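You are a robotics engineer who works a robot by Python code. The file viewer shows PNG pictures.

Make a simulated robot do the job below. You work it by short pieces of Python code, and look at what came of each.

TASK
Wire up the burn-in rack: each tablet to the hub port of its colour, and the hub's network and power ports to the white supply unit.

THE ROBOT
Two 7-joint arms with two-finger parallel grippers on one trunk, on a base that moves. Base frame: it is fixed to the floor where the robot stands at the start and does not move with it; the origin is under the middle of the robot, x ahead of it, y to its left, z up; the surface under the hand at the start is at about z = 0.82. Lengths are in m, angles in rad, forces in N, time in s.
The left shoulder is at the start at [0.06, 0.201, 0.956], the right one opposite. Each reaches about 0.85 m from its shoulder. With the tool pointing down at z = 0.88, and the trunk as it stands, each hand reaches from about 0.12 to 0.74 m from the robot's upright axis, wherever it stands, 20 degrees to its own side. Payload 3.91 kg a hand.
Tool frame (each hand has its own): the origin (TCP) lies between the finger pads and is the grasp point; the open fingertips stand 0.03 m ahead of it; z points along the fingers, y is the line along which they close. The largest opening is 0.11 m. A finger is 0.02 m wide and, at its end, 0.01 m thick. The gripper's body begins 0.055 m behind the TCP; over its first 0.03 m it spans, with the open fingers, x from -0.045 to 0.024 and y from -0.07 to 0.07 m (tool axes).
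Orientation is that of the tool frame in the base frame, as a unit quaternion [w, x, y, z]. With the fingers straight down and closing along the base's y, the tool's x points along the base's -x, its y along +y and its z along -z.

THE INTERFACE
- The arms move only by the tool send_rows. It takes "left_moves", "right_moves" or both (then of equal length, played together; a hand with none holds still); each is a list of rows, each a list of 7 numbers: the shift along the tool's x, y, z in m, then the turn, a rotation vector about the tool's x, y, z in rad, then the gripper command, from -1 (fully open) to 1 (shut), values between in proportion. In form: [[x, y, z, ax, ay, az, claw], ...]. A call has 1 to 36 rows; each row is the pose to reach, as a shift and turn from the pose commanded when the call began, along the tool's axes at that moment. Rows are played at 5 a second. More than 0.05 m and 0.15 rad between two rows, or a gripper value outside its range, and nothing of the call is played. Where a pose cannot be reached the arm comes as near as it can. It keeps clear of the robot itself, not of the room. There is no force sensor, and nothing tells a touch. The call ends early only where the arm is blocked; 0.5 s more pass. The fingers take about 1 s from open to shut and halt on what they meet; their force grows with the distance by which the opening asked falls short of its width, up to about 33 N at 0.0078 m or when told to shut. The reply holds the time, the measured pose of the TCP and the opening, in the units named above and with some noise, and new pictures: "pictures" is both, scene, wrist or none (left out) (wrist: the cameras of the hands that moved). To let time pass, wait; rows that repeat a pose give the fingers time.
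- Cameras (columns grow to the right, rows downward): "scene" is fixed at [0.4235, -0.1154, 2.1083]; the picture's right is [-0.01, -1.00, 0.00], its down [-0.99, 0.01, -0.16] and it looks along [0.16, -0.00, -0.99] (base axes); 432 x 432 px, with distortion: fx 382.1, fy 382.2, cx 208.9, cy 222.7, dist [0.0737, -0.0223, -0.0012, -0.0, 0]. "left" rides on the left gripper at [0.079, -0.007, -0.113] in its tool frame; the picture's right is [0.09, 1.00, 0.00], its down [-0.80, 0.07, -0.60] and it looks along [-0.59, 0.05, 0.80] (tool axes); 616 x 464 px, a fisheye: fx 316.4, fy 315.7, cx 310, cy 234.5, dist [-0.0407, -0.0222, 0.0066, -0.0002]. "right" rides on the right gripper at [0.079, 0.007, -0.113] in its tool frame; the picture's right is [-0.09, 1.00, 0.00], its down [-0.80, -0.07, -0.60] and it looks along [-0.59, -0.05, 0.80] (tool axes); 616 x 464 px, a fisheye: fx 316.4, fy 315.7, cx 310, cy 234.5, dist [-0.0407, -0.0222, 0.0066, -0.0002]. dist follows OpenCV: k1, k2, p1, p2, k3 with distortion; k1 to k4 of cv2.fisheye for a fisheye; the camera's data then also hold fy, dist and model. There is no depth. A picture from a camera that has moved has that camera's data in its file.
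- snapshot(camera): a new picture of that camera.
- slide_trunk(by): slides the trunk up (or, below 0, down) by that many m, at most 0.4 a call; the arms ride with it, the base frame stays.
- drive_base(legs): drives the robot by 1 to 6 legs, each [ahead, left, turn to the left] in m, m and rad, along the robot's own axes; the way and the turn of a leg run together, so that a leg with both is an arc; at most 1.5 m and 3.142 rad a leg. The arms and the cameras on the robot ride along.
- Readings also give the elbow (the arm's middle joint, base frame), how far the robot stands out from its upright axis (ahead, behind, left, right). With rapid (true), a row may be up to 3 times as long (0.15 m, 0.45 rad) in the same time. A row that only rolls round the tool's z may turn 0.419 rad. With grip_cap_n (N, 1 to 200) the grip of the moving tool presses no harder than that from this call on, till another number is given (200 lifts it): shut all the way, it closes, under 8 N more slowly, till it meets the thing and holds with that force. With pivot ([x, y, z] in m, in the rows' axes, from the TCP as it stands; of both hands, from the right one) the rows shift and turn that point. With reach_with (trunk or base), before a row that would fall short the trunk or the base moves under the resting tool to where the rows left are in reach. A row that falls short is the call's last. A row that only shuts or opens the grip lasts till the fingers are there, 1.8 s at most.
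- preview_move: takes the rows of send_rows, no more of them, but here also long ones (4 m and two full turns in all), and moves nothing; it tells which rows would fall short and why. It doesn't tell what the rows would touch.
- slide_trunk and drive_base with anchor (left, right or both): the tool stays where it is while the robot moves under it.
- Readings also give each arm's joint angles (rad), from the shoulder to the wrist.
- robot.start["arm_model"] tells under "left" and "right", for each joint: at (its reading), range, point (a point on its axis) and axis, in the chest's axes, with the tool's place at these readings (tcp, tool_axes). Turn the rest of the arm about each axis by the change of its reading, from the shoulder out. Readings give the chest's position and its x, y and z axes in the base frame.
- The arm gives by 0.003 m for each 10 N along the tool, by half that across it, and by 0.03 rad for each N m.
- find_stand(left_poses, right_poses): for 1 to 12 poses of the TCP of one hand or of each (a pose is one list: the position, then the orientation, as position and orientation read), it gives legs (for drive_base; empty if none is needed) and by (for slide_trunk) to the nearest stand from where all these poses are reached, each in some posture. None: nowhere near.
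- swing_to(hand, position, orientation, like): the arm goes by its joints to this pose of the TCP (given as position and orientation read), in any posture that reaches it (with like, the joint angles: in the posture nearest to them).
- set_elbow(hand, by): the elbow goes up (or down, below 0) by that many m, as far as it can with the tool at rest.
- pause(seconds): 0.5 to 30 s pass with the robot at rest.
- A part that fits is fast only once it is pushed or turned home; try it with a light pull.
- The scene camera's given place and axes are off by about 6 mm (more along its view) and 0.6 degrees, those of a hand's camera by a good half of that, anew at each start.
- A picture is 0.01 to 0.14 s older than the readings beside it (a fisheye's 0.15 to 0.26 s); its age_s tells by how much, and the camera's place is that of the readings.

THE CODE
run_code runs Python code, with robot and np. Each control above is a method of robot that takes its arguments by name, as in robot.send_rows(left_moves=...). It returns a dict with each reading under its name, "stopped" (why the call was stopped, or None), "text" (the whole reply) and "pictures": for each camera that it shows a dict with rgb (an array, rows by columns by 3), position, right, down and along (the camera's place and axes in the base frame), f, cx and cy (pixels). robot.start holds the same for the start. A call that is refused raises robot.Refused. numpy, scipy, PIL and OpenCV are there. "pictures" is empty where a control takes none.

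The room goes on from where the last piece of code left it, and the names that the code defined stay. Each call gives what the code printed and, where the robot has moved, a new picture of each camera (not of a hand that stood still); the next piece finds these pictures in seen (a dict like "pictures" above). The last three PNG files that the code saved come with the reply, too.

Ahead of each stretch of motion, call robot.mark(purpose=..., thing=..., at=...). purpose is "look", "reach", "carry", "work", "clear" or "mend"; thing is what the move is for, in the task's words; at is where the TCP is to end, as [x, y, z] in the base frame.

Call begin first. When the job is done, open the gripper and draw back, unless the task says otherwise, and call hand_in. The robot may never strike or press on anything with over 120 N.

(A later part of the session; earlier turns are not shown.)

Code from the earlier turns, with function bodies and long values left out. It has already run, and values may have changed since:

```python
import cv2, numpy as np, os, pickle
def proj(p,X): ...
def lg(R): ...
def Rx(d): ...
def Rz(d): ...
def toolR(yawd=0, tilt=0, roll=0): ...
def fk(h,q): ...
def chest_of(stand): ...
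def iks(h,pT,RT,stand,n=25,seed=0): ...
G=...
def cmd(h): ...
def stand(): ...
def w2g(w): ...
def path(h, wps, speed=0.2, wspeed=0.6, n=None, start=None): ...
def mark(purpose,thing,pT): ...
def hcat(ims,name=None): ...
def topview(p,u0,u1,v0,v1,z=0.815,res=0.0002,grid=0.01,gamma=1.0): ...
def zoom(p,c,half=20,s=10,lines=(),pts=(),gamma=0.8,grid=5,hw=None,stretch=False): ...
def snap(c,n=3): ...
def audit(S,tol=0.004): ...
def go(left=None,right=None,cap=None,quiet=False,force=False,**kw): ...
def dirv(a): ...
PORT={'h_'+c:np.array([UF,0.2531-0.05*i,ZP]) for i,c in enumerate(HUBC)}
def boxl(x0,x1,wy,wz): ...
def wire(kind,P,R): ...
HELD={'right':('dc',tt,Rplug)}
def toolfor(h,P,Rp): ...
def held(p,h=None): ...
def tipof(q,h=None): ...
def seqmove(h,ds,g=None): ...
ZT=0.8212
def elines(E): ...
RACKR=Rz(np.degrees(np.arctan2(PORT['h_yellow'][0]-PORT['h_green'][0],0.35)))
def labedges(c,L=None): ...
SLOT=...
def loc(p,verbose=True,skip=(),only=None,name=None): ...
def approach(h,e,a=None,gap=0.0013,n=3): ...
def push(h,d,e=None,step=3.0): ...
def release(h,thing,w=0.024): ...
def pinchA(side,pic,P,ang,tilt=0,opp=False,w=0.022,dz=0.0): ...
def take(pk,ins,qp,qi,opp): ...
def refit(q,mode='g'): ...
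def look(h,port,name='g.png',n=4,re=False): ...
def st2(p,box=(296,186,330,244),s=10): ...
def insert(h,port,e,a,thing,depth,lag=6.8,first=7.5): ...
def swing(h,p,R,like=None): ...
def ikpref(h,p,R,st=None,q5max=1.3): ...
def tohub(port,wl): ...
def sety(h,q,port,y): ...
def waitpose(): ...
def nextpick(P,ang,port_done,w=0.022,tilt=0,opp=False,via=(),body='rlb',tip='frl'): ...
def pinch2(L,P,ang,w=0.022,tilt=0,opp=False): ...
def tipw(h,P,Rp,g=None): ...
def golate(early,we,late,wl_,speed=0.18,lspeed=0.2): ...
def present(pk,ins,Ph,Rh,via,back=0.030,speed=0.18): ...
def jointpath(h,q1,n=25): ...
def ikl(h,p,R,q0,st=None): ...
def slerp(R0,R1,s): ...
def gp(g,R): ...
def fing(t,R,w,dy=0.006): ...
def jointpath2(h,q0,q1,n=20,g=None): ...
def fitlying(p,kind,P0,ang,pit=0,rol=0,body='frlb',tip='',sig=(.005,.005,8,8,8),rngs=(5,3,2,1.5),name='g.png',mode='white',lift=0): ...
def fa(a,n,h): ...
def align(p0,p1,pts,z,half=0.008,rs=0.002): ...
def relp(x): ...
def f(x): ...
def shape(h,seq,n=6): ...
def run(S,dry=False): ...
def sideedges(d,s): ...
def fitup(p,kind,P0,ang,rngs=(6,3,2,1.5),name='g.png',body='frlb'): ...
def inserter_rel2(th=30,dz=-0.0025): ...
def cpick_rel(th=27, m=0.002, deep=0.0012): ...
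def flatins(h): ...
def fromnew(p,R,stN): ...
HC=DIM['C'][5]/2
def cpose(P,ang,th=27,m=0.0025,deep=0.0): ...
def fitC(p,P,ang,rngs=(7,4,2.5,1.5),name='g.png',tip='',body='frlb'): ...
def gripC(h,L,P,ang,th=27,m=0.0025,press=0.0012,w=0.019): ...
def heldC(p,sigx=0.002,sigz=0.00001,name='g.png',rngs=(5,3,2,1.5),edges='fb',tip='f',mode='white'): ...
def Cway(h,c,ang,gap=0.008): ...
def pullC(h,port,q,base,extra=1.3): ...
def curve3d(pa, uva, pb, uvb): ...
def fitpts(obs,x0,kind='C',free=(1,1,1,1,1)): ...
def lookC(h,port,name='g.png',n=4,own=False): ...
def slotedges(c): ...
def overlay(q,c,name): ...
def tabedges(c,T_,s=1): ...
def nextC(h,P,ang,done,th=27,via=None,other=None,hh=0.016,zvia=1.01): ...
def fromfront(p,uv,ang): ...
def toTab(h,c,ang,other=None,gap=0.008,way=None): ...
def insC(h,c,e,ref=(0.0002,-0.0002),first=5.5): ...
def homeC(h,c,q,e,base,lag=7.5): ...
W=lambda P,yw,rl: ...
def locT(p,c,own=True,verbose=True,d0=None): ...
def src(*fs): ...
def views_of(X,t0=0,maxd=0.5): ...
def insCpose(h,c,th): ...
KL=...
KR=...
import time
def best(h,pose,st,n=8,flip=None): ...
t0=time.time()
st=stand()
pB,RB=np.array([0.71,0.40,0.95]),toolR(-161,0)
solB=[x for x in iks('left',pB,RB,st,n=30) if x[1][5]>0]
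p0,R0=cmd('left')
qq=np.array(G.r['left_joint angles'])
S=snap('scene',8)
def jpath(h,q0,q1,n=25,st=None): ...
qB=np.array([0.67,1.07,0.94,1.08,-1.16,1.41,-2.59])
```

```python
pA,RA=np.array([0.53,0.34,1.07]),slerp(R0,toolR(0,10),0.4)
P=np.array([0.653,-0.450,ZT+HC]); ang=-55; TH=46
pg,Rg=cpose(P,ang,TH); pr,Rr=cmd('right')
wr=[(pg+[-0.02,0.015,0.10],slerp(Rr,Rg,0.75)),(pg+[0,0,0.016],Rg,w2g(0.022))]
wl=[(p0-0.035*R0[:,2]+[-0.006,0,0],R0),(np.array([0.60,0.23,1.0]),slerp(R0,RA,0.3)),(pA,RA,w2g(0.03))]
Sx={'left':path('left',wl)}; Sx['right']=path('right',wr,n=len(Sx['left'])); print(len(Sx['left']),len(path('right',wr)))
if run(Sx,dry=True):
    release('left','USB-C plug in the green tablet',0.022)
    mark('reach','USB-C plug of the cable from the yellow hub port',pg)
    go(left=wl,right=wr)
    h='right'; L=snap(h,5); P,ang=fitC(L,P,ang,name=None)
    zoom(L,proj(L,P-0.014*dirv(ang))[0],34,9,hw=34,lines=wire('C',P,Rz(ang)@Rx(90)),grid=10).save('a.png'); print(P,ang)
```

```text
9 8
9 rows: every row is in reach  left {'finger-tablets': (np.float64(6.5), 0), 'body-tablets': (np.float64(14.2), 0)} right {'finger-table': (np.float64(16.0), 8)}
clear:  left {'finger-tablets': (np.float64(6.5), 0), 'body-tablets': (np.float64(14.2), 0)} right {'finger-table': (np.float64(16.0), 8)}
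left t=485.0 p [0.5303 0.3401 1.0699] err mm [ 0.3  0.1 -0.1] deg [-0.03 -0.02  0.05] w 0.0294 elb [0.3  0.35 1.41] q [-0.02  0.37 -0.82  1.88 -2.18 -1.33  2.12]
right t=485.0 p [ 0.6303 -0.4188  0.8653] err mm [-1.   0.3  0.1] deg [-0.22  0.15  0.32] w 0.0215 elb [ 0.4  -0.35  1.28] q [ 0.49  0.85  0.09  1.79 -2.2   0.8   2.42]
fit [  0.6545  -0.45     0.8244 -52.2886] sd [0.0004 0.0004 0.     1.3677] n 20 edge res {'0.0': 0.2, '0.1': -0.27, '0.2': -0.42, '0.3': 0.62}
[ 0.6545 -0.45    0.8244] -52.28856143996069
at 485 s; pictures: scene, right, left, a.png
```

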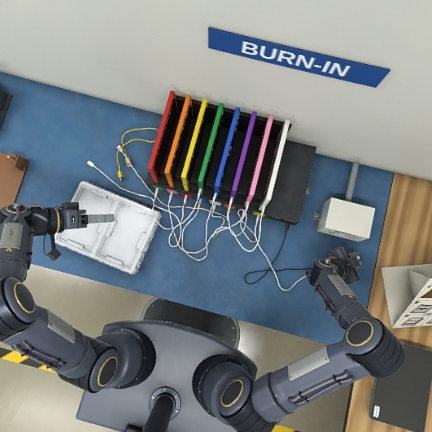

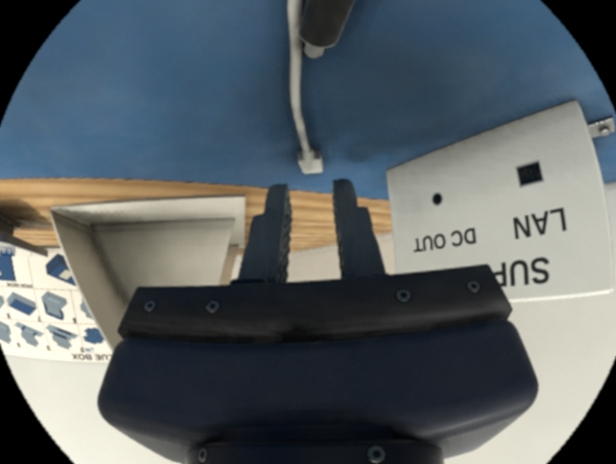

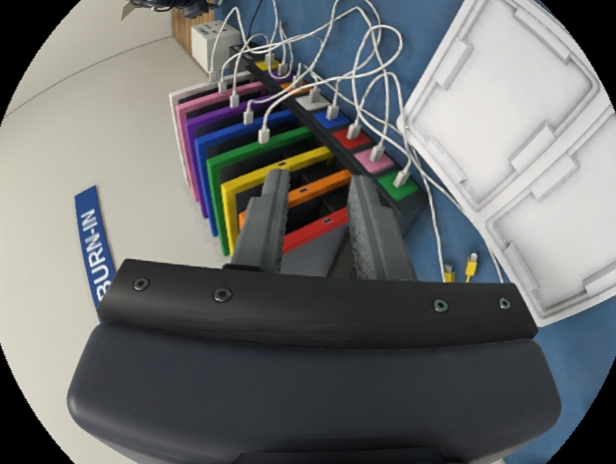

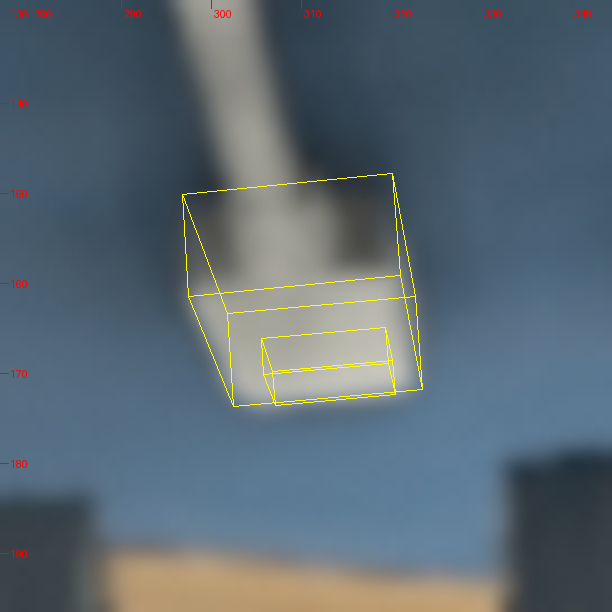

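```python
ql=loc(L); P2,a2=fitC(ql,P,ang,name=None); print(P2,a2, ql['T'][0]-L['T'][0])
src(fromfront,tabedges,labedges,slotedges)
```

```text
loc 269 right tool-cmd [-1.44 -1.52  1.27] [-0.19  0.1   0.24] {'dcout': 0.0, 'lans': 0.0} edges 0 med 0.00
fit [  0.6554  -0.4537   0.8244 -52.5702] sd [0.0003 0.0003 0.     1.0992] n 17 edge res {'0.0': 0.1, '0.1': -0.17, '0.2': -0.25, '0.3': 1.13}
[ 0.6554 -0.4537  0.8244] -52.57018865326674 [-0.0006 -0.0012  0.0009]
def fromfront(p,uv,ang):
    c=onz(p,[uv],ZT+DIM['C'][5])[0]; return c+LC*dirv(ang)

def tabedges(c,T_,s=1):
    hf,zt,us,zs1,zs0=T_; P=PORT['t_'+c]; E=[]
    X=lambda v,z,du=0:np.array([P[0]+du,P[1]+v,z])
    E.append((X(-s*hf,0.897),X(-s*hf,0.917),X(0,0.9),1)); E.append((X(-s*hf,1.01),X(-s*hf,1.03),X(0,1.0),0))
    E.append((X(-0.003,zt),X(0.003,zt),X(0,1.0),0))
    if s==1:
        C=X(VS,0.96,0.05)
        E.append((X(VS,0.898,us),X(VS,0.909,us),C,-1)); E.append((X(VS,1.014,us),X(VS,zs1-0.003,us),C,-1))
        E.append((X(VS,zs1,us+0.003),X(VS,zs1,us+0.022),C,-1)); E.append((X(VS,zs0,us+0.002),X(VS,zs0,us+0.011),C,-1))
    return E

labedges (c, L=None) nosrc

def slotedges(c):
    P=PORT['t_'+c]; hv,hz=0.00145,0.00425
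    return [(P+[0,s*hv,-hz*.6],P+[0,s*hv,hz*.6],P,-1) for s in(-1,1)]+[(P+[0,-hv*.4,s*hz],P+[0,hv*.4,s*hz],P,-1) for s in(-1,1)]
at 485 s; pictures: none, as the robot has not moved
```

```python
Pg=P+0.001*dirv(ang)
rel=gripC(h,L,Pg,ang,TH,m=0.0,press=0.0015); p=snap(h,5); print(p['w']); print(heldC(p,tip=''))
```

```text
right t=487.0 p [ 0.6338 -0.4242  0.8485] err mm [-0.6 -1.6  1.1] deg [-0.18  0.2   0.01] w 0.0112 elb [ 0.41 -0.36  1.27] q [ 0.52  0.9   0.09  1.77 -2.29  0.78  2.44]
0.0112
fit [0.0059 0.    ] sd [0.0002 0.    ] n 10 edge res {'0.0': -0.08, '0.1': -0.11}
[0.0059 0.    ]
at 487 s; pictures: scene, right, g.png
```

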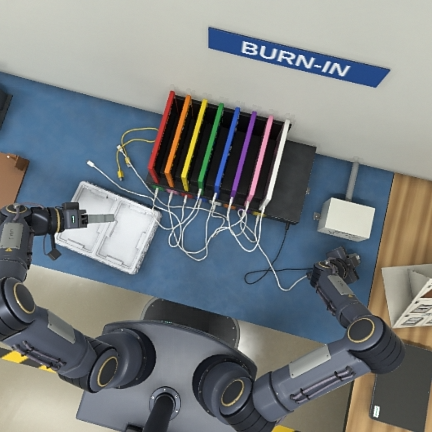

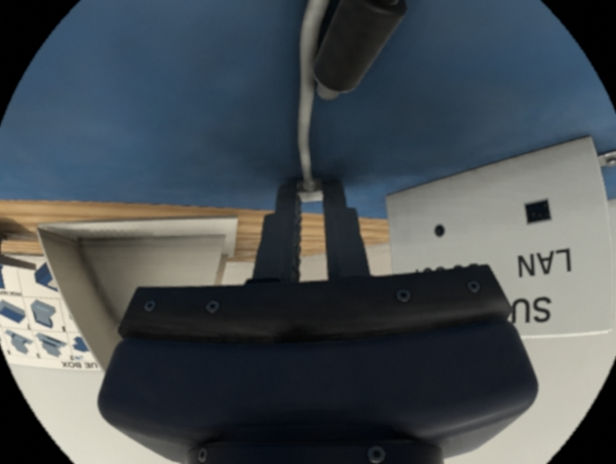

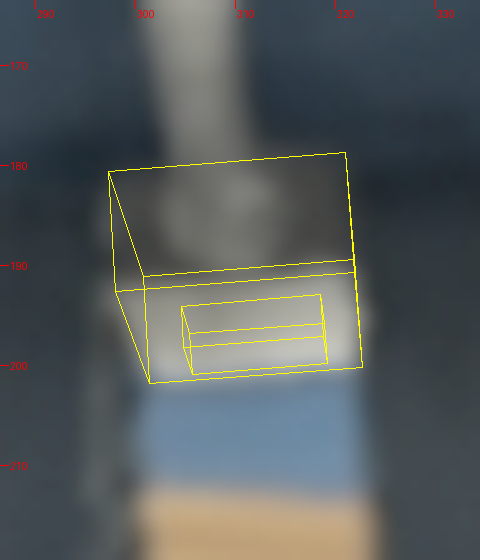

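```python
HELD[h]=('C',rel[0],rel[1]@Rx(-90)); print(heldC(p,sigx=0.002,sigz=0.001,tip='',name=None))
T_=PORT['t_yellow']; p0,R0=cmd(h); t0=p0+R0@HELD[h][1]
W=lambda P_,yw,rl:tipw(h,np.array(P_),Rz(yw)@Rx(-rl))
way=[W(t0+[-0.012,0.025,0.08],ang*0.95,90),W([0.585,-0.20,1.04],ang*0.55,62),W([0.60,0.06,1.04],ang*0.15,20),W(T_+[-0.06,0,0.02],0,3),tipw(h,T_-[0.018,0,0],RACKR)]
Sx={h:shape(h,path(h,way,speed=0.2,wspeed=0.68),3)}; print(len(Sx[h]))
qq=np.array(G.r['right_joint angles'])
for s in Sx[h][::2]:
    qq,ee,mg,el=ikl(h,s[0],s[1],qq); print(np.round(s[0],3),np.round(qq,2),np.round(ee,4),round(mg,2),np.round(el,2))
run(Sx,dry=True)
```

```text
fit [0.0043 0.0004] sd [0.0028 0.0007] n 10 edge res {'0.0': -0.12, '0.1': -0.15}
[0.0043 0.0004]
23
[ 0.634 -0.422  0.851] [ 0.51  0.89  0.09  1.77 -2.28  0.77  2.44] 0.0001 0.56 [ 0.4  -0.36  1.27]
[ 0.628 -0.411  0.891] [ 0.48  0.78  0.1   1.85 -2.22  0.76  2.38] 0.0 0.62 [ 0.38 -0.35  1.3 ]
[ 0.611 -0.379  0.953] [ 0.45  0.57  0.14  2.01 -2.18  0.69  2.35] 0.0001 0.64 [ 0.34 -0.33  1.35]
[ 0.583 -0.324  1.006] [ 0.46  0.34  0.23  2.2  -2.21  0.57  2.44] 0.0 0.45 [ 0.28 -0.32  1.4 ]
[ 0.556 -0.253  1.046] [ 0.43  0.16  0.34  2.36 -2.24  0.5   2.59] 0.0001 0.29 [ 0.22 -0.3   1.42]
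[ 0.546 -0.18   1.061] [ 0.39  0.14  0.47  2.45 -2.42  0.5   2.9 ] 0.0001 0.1 [ 0.22 -0.29  1.42]
[ 0.547 -0.103  1.059] [ 0.78  0.44  1.08  2.49 -2.5   0.74  2.97] 0.0001 0.03 [ 0.28 -0.36  1.37]
[ 0.551 -0.024  1.055] [ 0.69  0.88  1.17  2.47 -2.69  1.    2.97] 0.0002 0.03 [ 0.38 -0.39  1.26]
[0.561 0.05  1.043] [ 0.56  1.18  1.18  2.37 -2.83  1.06  2.97] 0.0227 0.03 [ 0.44 -0.36  1.18]
[0.59  0.112 1.007] [ 0.47  1.34  1.17  2.15 -2.83  0.9   2.97] 0.0708 0.03 [ 0.47 -0.33  1.14]
[0.633 0.13  0.973] [ 0.47  1.42  1.15  1.94 -2.83  0.65  2.97] 0.1 0.03 [ 0.47 -0.32  1.11]
[0.649 0.13  0.965] [ 0.47  1.44  1.14  1.87 -2.83  0.58  2.97] 0.1041 0.03 [ 0.47 -0.32  1.1 ]
23 rows: right hand would fall short: row 17, 18, 19, 20, 21, 22, 23 (row 17: joint 5 at its end (1 is at the shoulder); short by 0.009 m and 0.035 rad; another posture of the arm reaches the last pose; with reach_with the robot looks for a place from which the rows are in reach)  right {'finger-table': (np.float64(2.3), 0)}
at 487 s; pictures: scene
```

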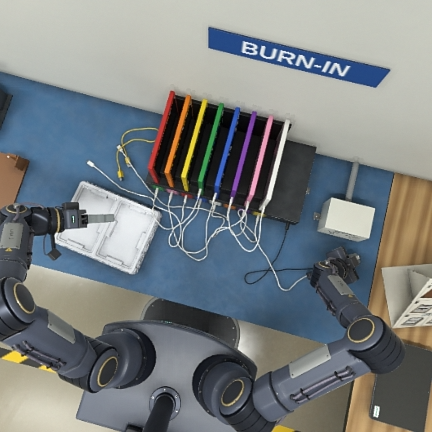

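```python
pe,Re,_=way[-1]
sol=iks('right',pe,Re,stand(),n=30)
for x in sol[:14]: print(round(x[0],2),np.round(x[1],2),np.round(x[2],2))
print(G.r['right_joint angles'])
```

```text
0.79 [-0.03  1.24  0.27  1.86 -0.56 -1.14  1.12] [ 0.49 -0.19  1.22]
0.79 [-0.18  1.21  0.1   1.86 -0.52 -1.22  1.27] [ 0.49 -0.15  1.24]
0.72 [ 0.22  1.34  0.56  1.86 -0.62 -0.98  0.86] [ 0.5  -0.26  1.16]
0.63 [-0.53  1.24 -0.3   1.86 -0.37 -1.37  1.6 ] [ 0.45 -0.05  1.27]
0.59 [ 0.38  1.47  0.76  1.86 -0.63 -0.85  0.63] [ 0.49 -0.29  1.1 ]
0.57 [-0.71  1.32 -0.51  1.86 -0.26 -1.44  1.8 ] [0.42 0.01 1.27]
0.54 [-0.8   1.37 -0.61  1.86 -0.2  -1.46  1.91] [0.41 0.04 1.26]
0.29 [-0.02  1.24  0.28  1.86  2.57  1.13 -2.03] [ 0.49 -0.19  1.22]
0.26 [-0.13  1.22  0.16  1.86  2.61  1.19 -1.92] [ 0.49 -0.16  1.24]
0.26 [ 0.63  1.8   1.09  1.86 -0.5  -0.6   0.05] [ 0.44 -0.32  0.97]
0.23 [-0.21  1.21  0.06  1.86  2.64  1.23 -1.84] [ 0.48 -0.14  1.25]
0.2 [ 0.66  1.86  1.14  1.86 -0.45 -0.57 -0.06] [ 0.43 -0.32  0.96]
0.2 [-0.28  1.21 -0.01  1.86  2.66  1.27 -1.78] [ 0.48 -0.12  1.26]
0.14 [-0.42  1.22 -0.17  1.86  2.72  1.33 -1.65] [ 0.46 -0.08  1.27]
[0.515, 0.897, 0.086, 1.766, -2.286, 0.777, 2.445]
at 487 s; pictures: none, as the robot has not moved
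```

```python
qq=np.array(G.r['right_joint angles'])
w1=W(t0+[-0.012,0.025,0.08],ang,90); w2=W([0.615,-0.36,1.0],ang*0.95,88); w3=W(T_+[-0.085,-0.03,0.075],0,5)
q2=ikl(h,w2[0],w2[1],ikl(h,w1[0],w1[1],qq)[0])[0]; q3=ikl(h,w3[0],w3[1],np.array([0.05,1.0,0.35,2.1,-0.65,-1.1,1.1]))[0]
print(np.round(q2,2),np.round(q3,2))
o,el=jpath(h,q2,q3,n=9)
for s in o:
    tp=s[0]+s[1]@HELD[h][1]; print(np.round(tp,3),np.round(s[1][:,2],2),np.round(s[1][:,0],2))
way2=[w1,w2]+[(s[0],s[1]) for s in o[1:]]+[W(T_+[-0.045,0,0.012],0,1),way[-1]]
Sx={h:shape(h,path(h,way2,speed=0.2,wspeed=0.68),3)}; print(len(Sx[h])); run(Sx,dry=True)
```

```text
[ 0.28  0.38  0.19  2.1  -1.81  0.83  2.15] [-0.02  0.93  0.36  2.21 -0.39 -1.12  0.98]
[ 0.615 -0.36   1.   ] [ 0.48 -0.53 -0.69] [-0.43  0.55 -0.72]
[ 0.614 -0.262  0.942] [ 0.47 -0.23 -0.85] [-0.62  0.6  -0.51]
[ 0.605 -0.159  0.912] [ 0.43  0.08 -0.9 ] [-0.76  0.58 -0.31]
[ 0.593 -0.063  0.909] [ 0.39  0.36 -0.85] [-0.84  0.52 -0.16]
[0.584 0.018 0.927] [ 0.38  0.59 -0.71] [-0.88  0.47 -0.07]
[0.584 0.078 0.958] [ 0.41  0.74 -0.53] [-0.89  0.46 -0.03]
[0.591 0.116 0.992] [ 0.48  0.81 -0.35] [-0.86  0.5  -0.03]
[0.606 0.13  1.021] [ 0.59  0.79 -0.18] [-0.8   0.6  -0.04]
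[0.622 0.125 1.04 ] [ 0.72  0.69 -0.06] [-0.69  0.72 -0.06]
28
28 rows: every row is in reach  right {'finger-table': (np.float64(2.0), 0)}
at 487 s; pictures: scene
```

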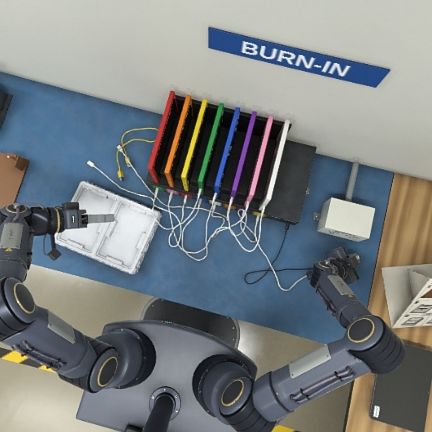

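```python
c_,C_=chest_of(stand()); way2=[w1,w2]
for s in np.linspace(0,1,9)[1:]:
    qs_=q2+(q3-q2)*s+4*s*(1-s)*np.array([0,-0.30,0,0.0,0,0,0])
    p_,R_,P_,A_=fk(h,qs_); p_=C_@p_+c_; R_=C_@R_; way2.append((p_,R_)); print(np.round(qs_,2),np.round(p_+R_@HELD[h][1],3),np.round(R_[:,2],2),np.round(R_[:,0],2))
way2+=[W(T_+[-0.045,0,0.015],0,1),way[-1]]
Sx={h:shape(h,path(h,way2,speed=0.2,wspeed=0.68),3)}; print(len(Sx[h])); run(Sx,dry=True)
```

```text
[ 0.24  0.32  0.21  2.11 -1.63  0.58  2.  ] [ 0.627 -0.286  0.999] [ 0.55 -0.28 -0.78] [-0.53  0.61 -0.59]
[ 0.2   0.29  0.23  2.13 -1.46  0.34  1.86] [ 0.636 -0.2    1.005] [ 0.61 -0.   -0.8 ] [-0.63  0.61 -0.48]
[ 0.17  0.3   0.25  2.14 -1.28  0.1   1.71] [ 0.639 -0.112  1.021] [ 0.63  0.28 -0.73] [-0.71  0.58 -0.39]
[ 0.13  0.35  0.27  2.16 -1.1  -0.15  1.57] [ 0.636 -0.032  1.044] [ 0.62  0.52 -0.59] [-0.77  0.55 -0.32]
[ 0.09  0.44  0.3   2.17 -0.92 -0.39  1.42] [0.631 0.034 1.067] [ 0.6   0.68 -0.42] [-0.8   0.54 -0.27]
[ 0.06  0.57  0.32  2.18 -0.74 -0.63  1.27] [0.628 0.081 1.081] [ 0.6   0.76 -0.24] [-0.8   0.57 -0.21]
[ 0.02  0.73  0.34  2.2  -0.56 -0.88  1.13] [0.627 0.11  1.075] [ 0.64  0.76 -0.11] [-0.76  0.63 -0.14]
[-0.02  0.93  0.36  2.21 -0.39 -1.12  0.98] [0.622 0.125 1.04 ] [ 0.72  0.69 -0.06] [-0.69  0.72 -0.06]
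26
26 rows: every row is in reach  right {'finger-table': (np.float64(2.1), 0)}
at 487 s; pictures: scene
```

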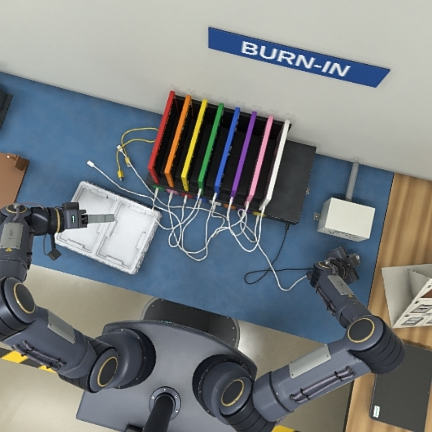

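```python
mark('carry','USB-C plug to the yellow tablet',toolfor(h,T_+[0.006,0,0],RACKR)[0])
run(Sx)
pr_=snap(h,5); pl_=snap('left',6)
q=locT(pr_,'yellow',own=True); Pw,Rw=tipof(q); print(np.round((Pw-T_)*1e3,2))
ql=loc(pl_)
sv,sz=SLOT['t']; sl=[(boxl(0,0,sv,sz)[0]@RACKR.T+T_,(0,255,0))]
c=proj(q,Pw)[0]
hcat([zoom(q,c,28,9,hw=22,lines=held(q)+sl,grid=5,gamma=0.7),zoom(q,c,28,9,hw=22,grid=5,gamma=0.7)],'a.png')
c=proj(ql,Pw-[0.005,0,0])[0]
hcat([zoom(ql,c,28,9,hw=22,lines=wire('C',Pw,Rw)+sl,grid=5,gamma=0.7),zoom(ql,c,28,9,hw=22,grid=5,gamma=0.7)],'b.png')
```

```text
right {'finger-table': (np.float64(2.1), 0)}
right t=493.6 p [0.6468 0.1307 0.9648] err mm [-2.7  0.3 -0.4] deg [-0.19  0.22 -0.02] w 0.0112 elb [ 0.48 -0.12  1.26] q [-0.27  1.21  0.    1.87 -0.48 -1.27  1.34]
  locT 271 tool-cmd [-1.56  1.39 -1.02] [-0.32  0.27  0.08] {'Lg0': 0.1, 'Lg1': -0.2, 'Lg2': -0.4, 'Lg3': -0.2, 'Lp0': 0.5, 'Lp1': 0.2, 'Lp2': -0.2, 'Lp3': 0.0, 'Lr0': -0.6, 'Lr1': 0.3, 'Lr2': 0.1, 'Lr3': 0.3, 'Lb2': 0.4, 'n0': 0.8, 't0': 1.7, 's0': 0.2, 's1': 0.2, 's2': 1.6, 's3': 1.4}
[-19.6    1.44  -1.34]
loc 272 left tool-cmd [ 0.31 -0.17 -0.71] [-0.06 -0.06  0.13] {'t_red': 0.1, 't_orange': 0.1} edges 27 med 0.20
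at 494 s; pictures: scene, right, a.png, b.png
```

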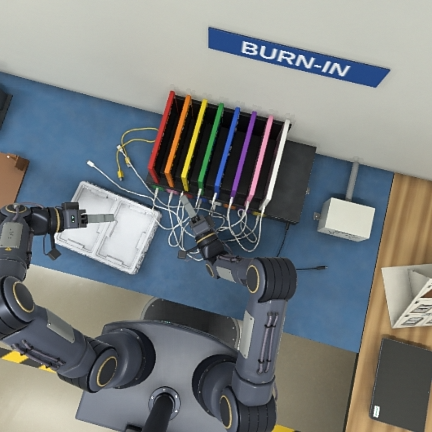

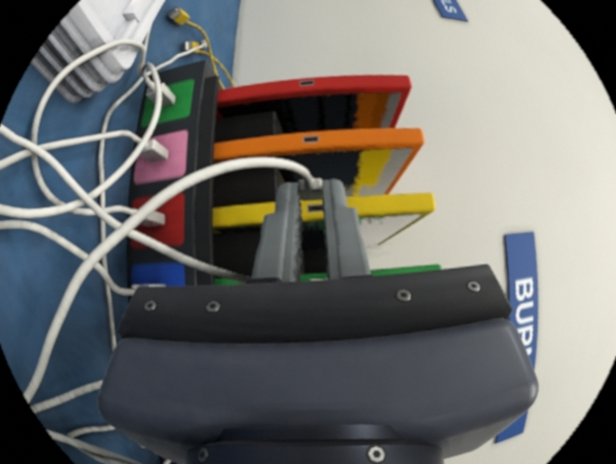

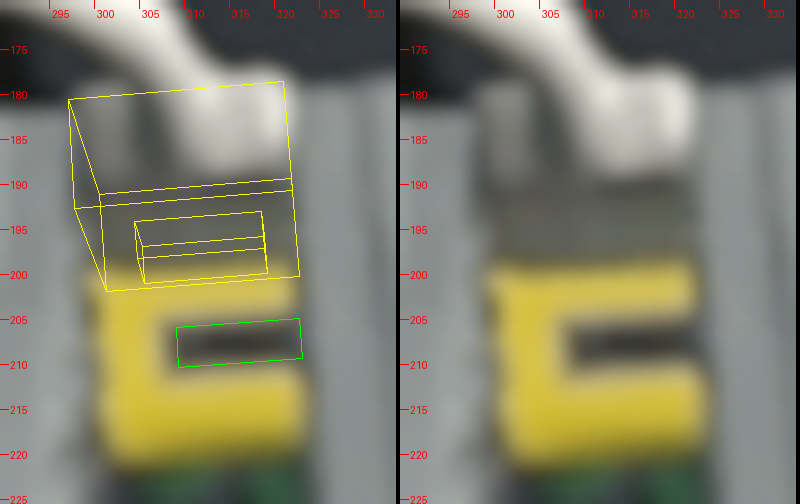

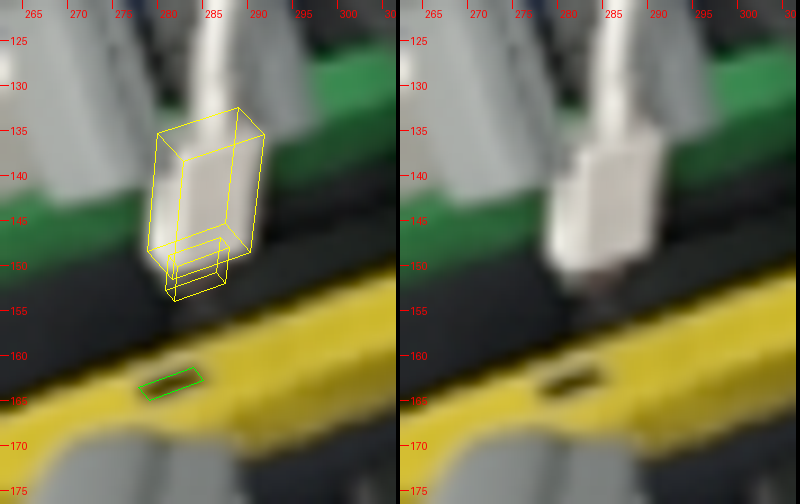

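```python
k,tt,Rt=HELD[h]; H0=HELD[h]
HELD[h]=(k,tt+Rt@[-0.001,0.0005,0],Rt)
q=locT(pr_,'yellow',own=(0,1,2)); Pw,Rw=tipof(q); print(np.round((Pw-T_)*1e3,2))
q2_=loc(pr_); print(np.round((tipof(q2_)[0]-T_)*1e3,2))
c=proj(q,Pw)[0]; c2=proj(ql,Pw-[0.005,0,0])[0]
hcat([zoom(q,c,28,9,hw=22,lines=held(q)+sl,grid=5,gamma=0.7),zoom(ql,c2,28,9,hw=22,lines=wire('C',Pw,Rw)+sl,grid=5,gamma=0.7)],'a.png')
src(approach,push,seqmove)
```

```text
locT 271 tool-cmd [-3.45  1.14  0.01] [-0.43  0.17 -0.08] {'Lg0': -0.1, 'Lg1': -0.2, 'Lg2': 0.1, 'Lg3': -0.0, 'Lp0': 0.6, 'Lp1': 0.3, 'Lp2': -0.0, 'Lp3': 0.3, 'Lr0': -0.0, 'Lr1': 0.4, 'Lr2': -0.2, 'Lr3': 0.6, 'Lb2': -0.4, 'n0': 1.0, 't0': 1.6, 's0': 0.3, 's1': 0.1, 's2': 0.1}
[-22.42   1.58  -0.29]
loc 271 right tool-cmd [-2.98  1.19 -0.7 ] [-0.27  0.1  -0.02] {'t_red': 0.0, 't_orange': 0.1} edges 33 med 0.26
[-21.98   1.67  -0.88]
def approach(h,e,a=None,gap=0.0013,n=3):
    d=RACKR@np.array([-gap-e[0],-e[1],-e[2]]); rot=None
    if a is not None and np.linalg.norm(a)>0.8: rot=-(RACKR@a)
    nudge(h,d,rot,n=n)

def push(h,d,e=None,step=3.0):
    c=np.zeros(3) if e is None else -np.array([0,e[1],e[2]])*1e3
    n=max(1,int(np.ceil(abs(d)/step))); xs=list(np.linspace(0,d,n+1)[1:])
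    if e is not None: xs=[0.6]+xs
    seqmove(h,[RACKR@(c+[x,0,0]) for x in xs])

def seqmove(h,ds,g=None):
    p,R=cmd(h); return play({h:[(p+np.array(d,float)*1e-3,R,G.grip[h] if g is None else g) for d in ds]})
at 494 s; pictures: a.png
```

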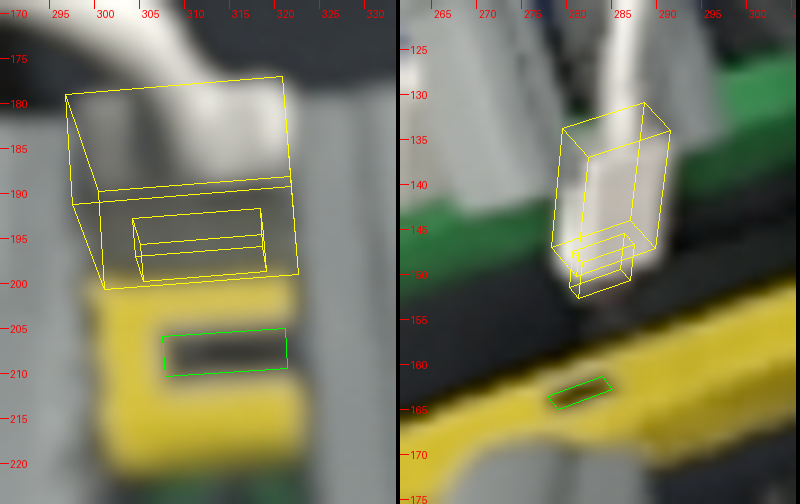

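```python
k,tt,Rt=HELD[h]; HELD[h]=(k,tt+Rt@[0.0015,0.0005,0],Rt)
def lookY(name='a.png',side=True):
    p=snap(h,5); qa=loc(p,verbose=False); qb=locT(p,'yellow',own=False,verbose=False)
    ea=(tipof(qa)[0]-T_)@RACKR; eb=(tipof(qb)[0]-T_)@RACKR; Pw,Rw=tipof(qa)
    print('pic',p['id'],'loc',np.round(ea*1e3,2),len(qa['pts']),'locT',np.round(eb*1e3,2),'deg',np.round(np.degrees(lg(RACKR.T@Rw)),2),'tool-cmd',np.round((qa['T'][0]-p['cmd'][0])*1e3,1),'read',np.round((p['T'][0]-p['cmd'][0])*1e3,1))
    c=proj(qa,Pw)[0]; ims=[zoom(qa,c,26,9,hw=20,lines=held(qa)+sl,grid=5,gamma=0.7),zoom(qa,c,26,9,hw=20,grid=5,gamma=0.7)]
    if side:
        ql=loc(snap('left',6),verbose=False); c2=proj(ql,Pw-[0.005,0,0])[0]
        ims+=[zoom(ql,c2,19,12,hw=13,lines=wire('C',Pw,Rw)+sl,grid=5,gamma=0.7),zoom(ql,c2,19,12,hw=13,grid=5,gamma=0.7)]
    hcat(ims,name); return qa,ea,eb
e=0.5*((tipof(q)[0]-T_)+(tipof(q2_)[0]-T_))@RACKR; print(e)
mark('work','USB-C plug into the yellow tablet',toolfor(h,T_+[0.006,0,0],RACKR)[0])
approach(h,e,None,gap=0.003,n=4); q,ea,eb=lookY()
```

```text
[-0.0207  0.0022 -0.0006]
pic 273 loc [-1.88 -1.32 -0.74] 2 locT [-1.21 -2.06 -1.17] deg [-0.24  0.12 -0.04] tool-cmd [-2.1 -0.2 -1.1] read [ 0.1 -0.3 -0.4]
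at 495 s; pictures: scene, right, a.png
```

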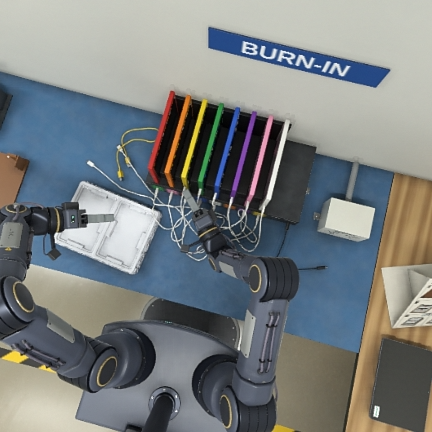

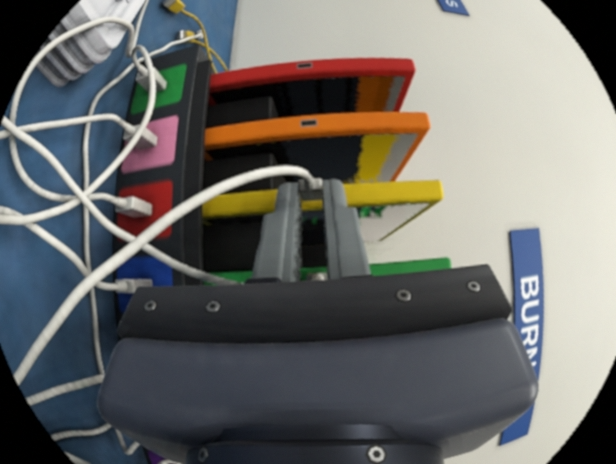

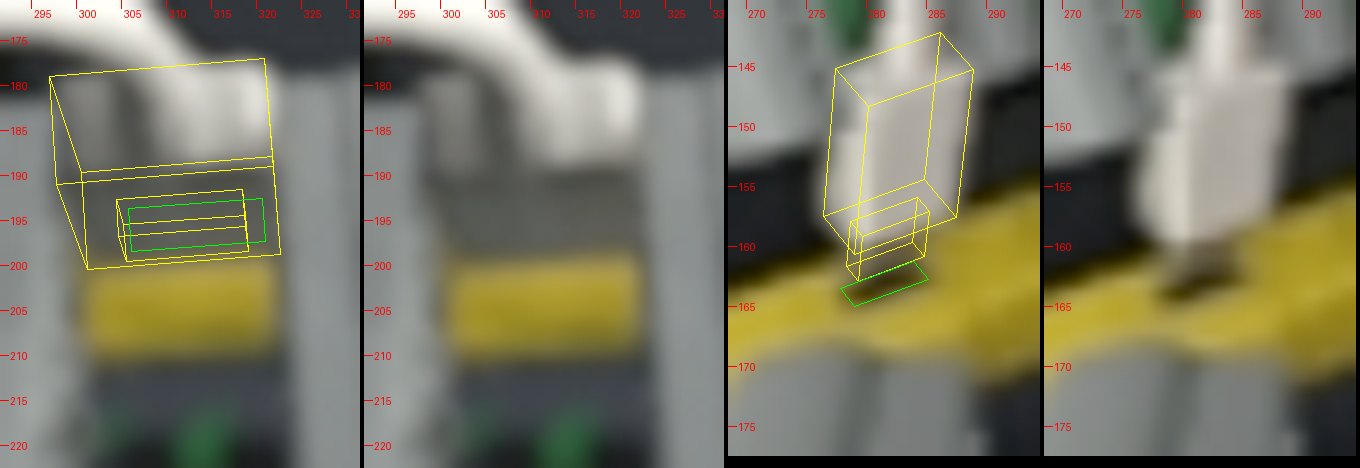

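```python
e=ea.copy(); base=((q['T'][0]-cmd(h)[0])@RACKR)[0]*1e3
push(h,-e[0]*1e3+5.5,e,step=2.5); q,ea,eb=lookY()
```

```text
pic 275 loc [ 1.78 -0.29  0.13] 2 locT [ 4.69  0.88 -1.62] deg [-0.18  0.17  0.24] tool-cmd [-5.7 -0.7 -1. ] read [-2.1 -0.7 -0.7]
at 496 s; pictures: scene, right, a.png
```

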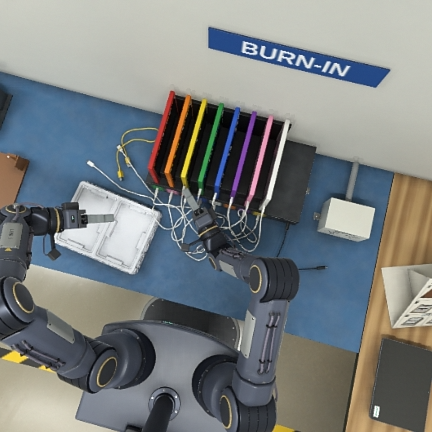

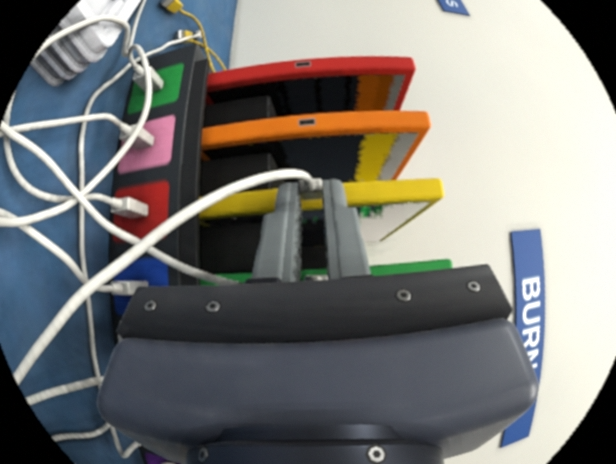

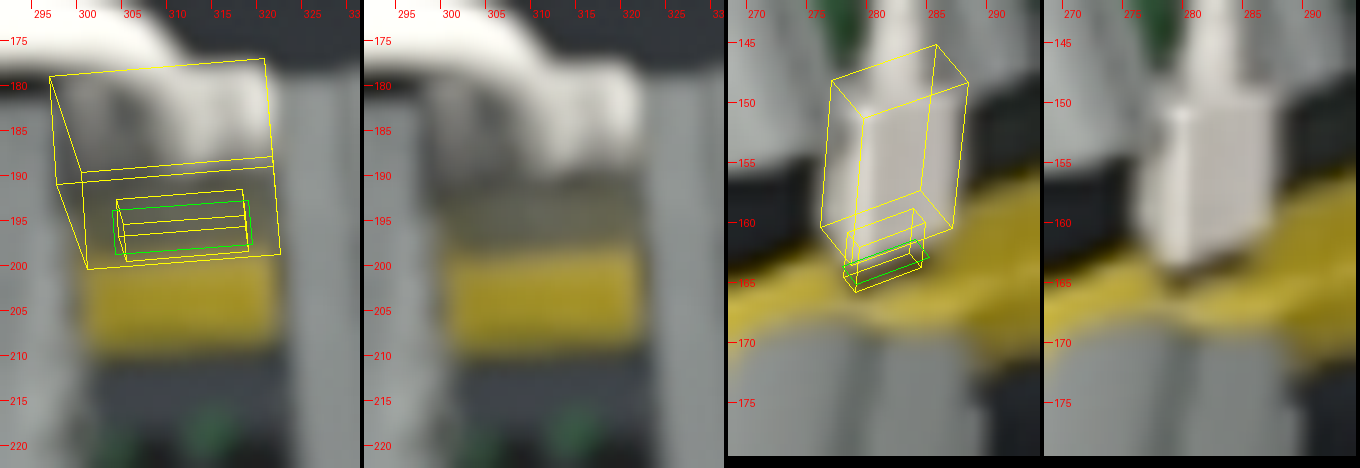

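```python
push(h,8.5,step=2.5); q,ea,eb=lookY()
```

```text
pic 277 loc [ 7.21  0.24 -0.14] 2 locT [ 7.69  0.29 -0.44] deg [-0.16  0.09  0.7 ] tool-cmd [-8.5 -0.5 -1.3] read [-8.  -0.3 -0.9]
at 497 s; pictures: scene, right, a.png
```

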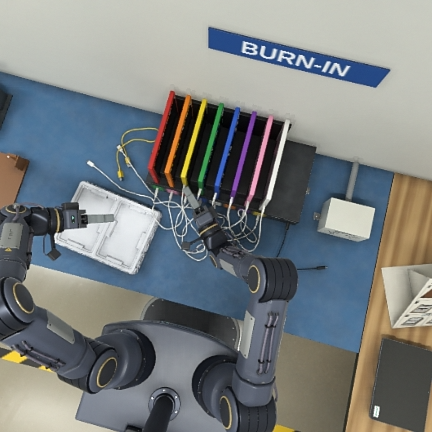

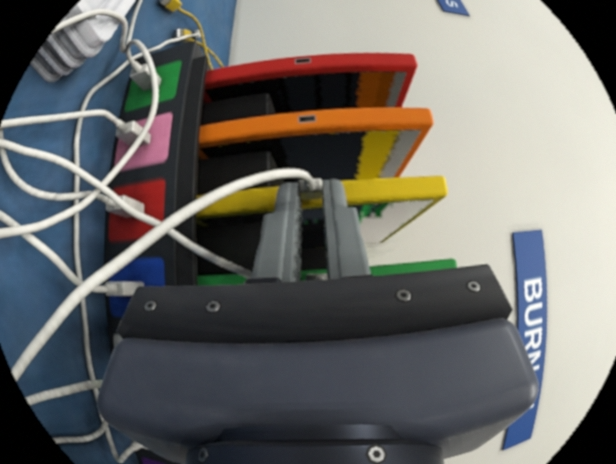

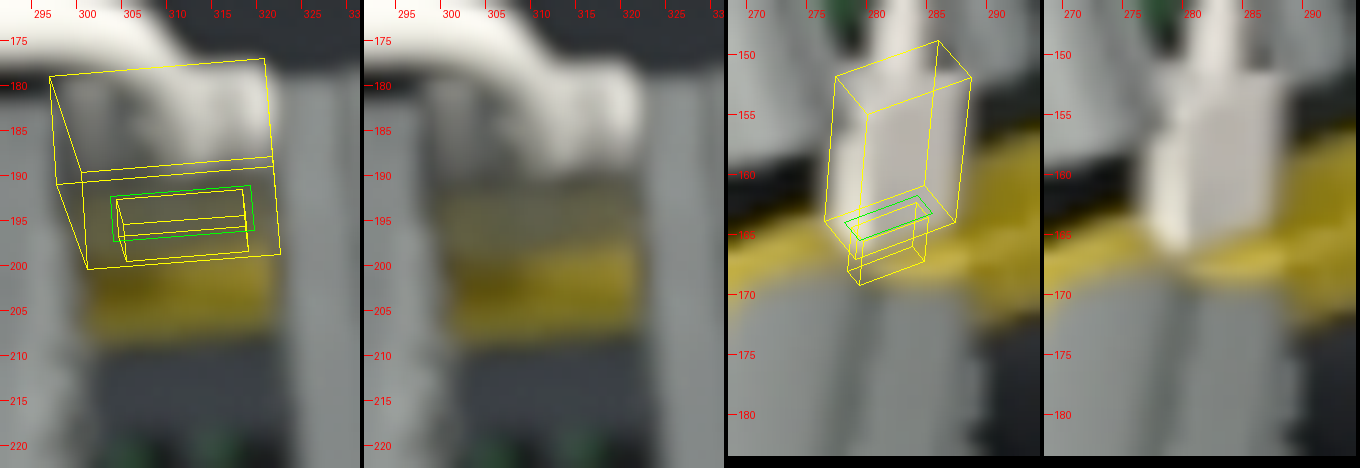

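```python
lag=((q['T'][0]-cmd(h)[0])@RACKR)[0]*1e3-base
seqmove(h,[RACKR@[x,0,0] for x in np.linspace(0,lag-1.6,4)[1:]]); q,ea,eb=lookY()
S=snap('scene',8); topview(S,0.74,0.44,-0.05,-0.52,z=ZT+0.004,res=0.0004,grid=0.02,gamma=0.9).save('b.png')
```

```text
pic 279 loc [ 7.13 -0.72 -0.24] 2 locT [ 7.53 -0.84 -0.54] deg [-0.27  0.1  -0.15] tool-cmd [-1.  -0.8 -1.4] read [-0.8 -0.5 -0.7]
at 499 s; pictures: scene, a.png, b.png
```

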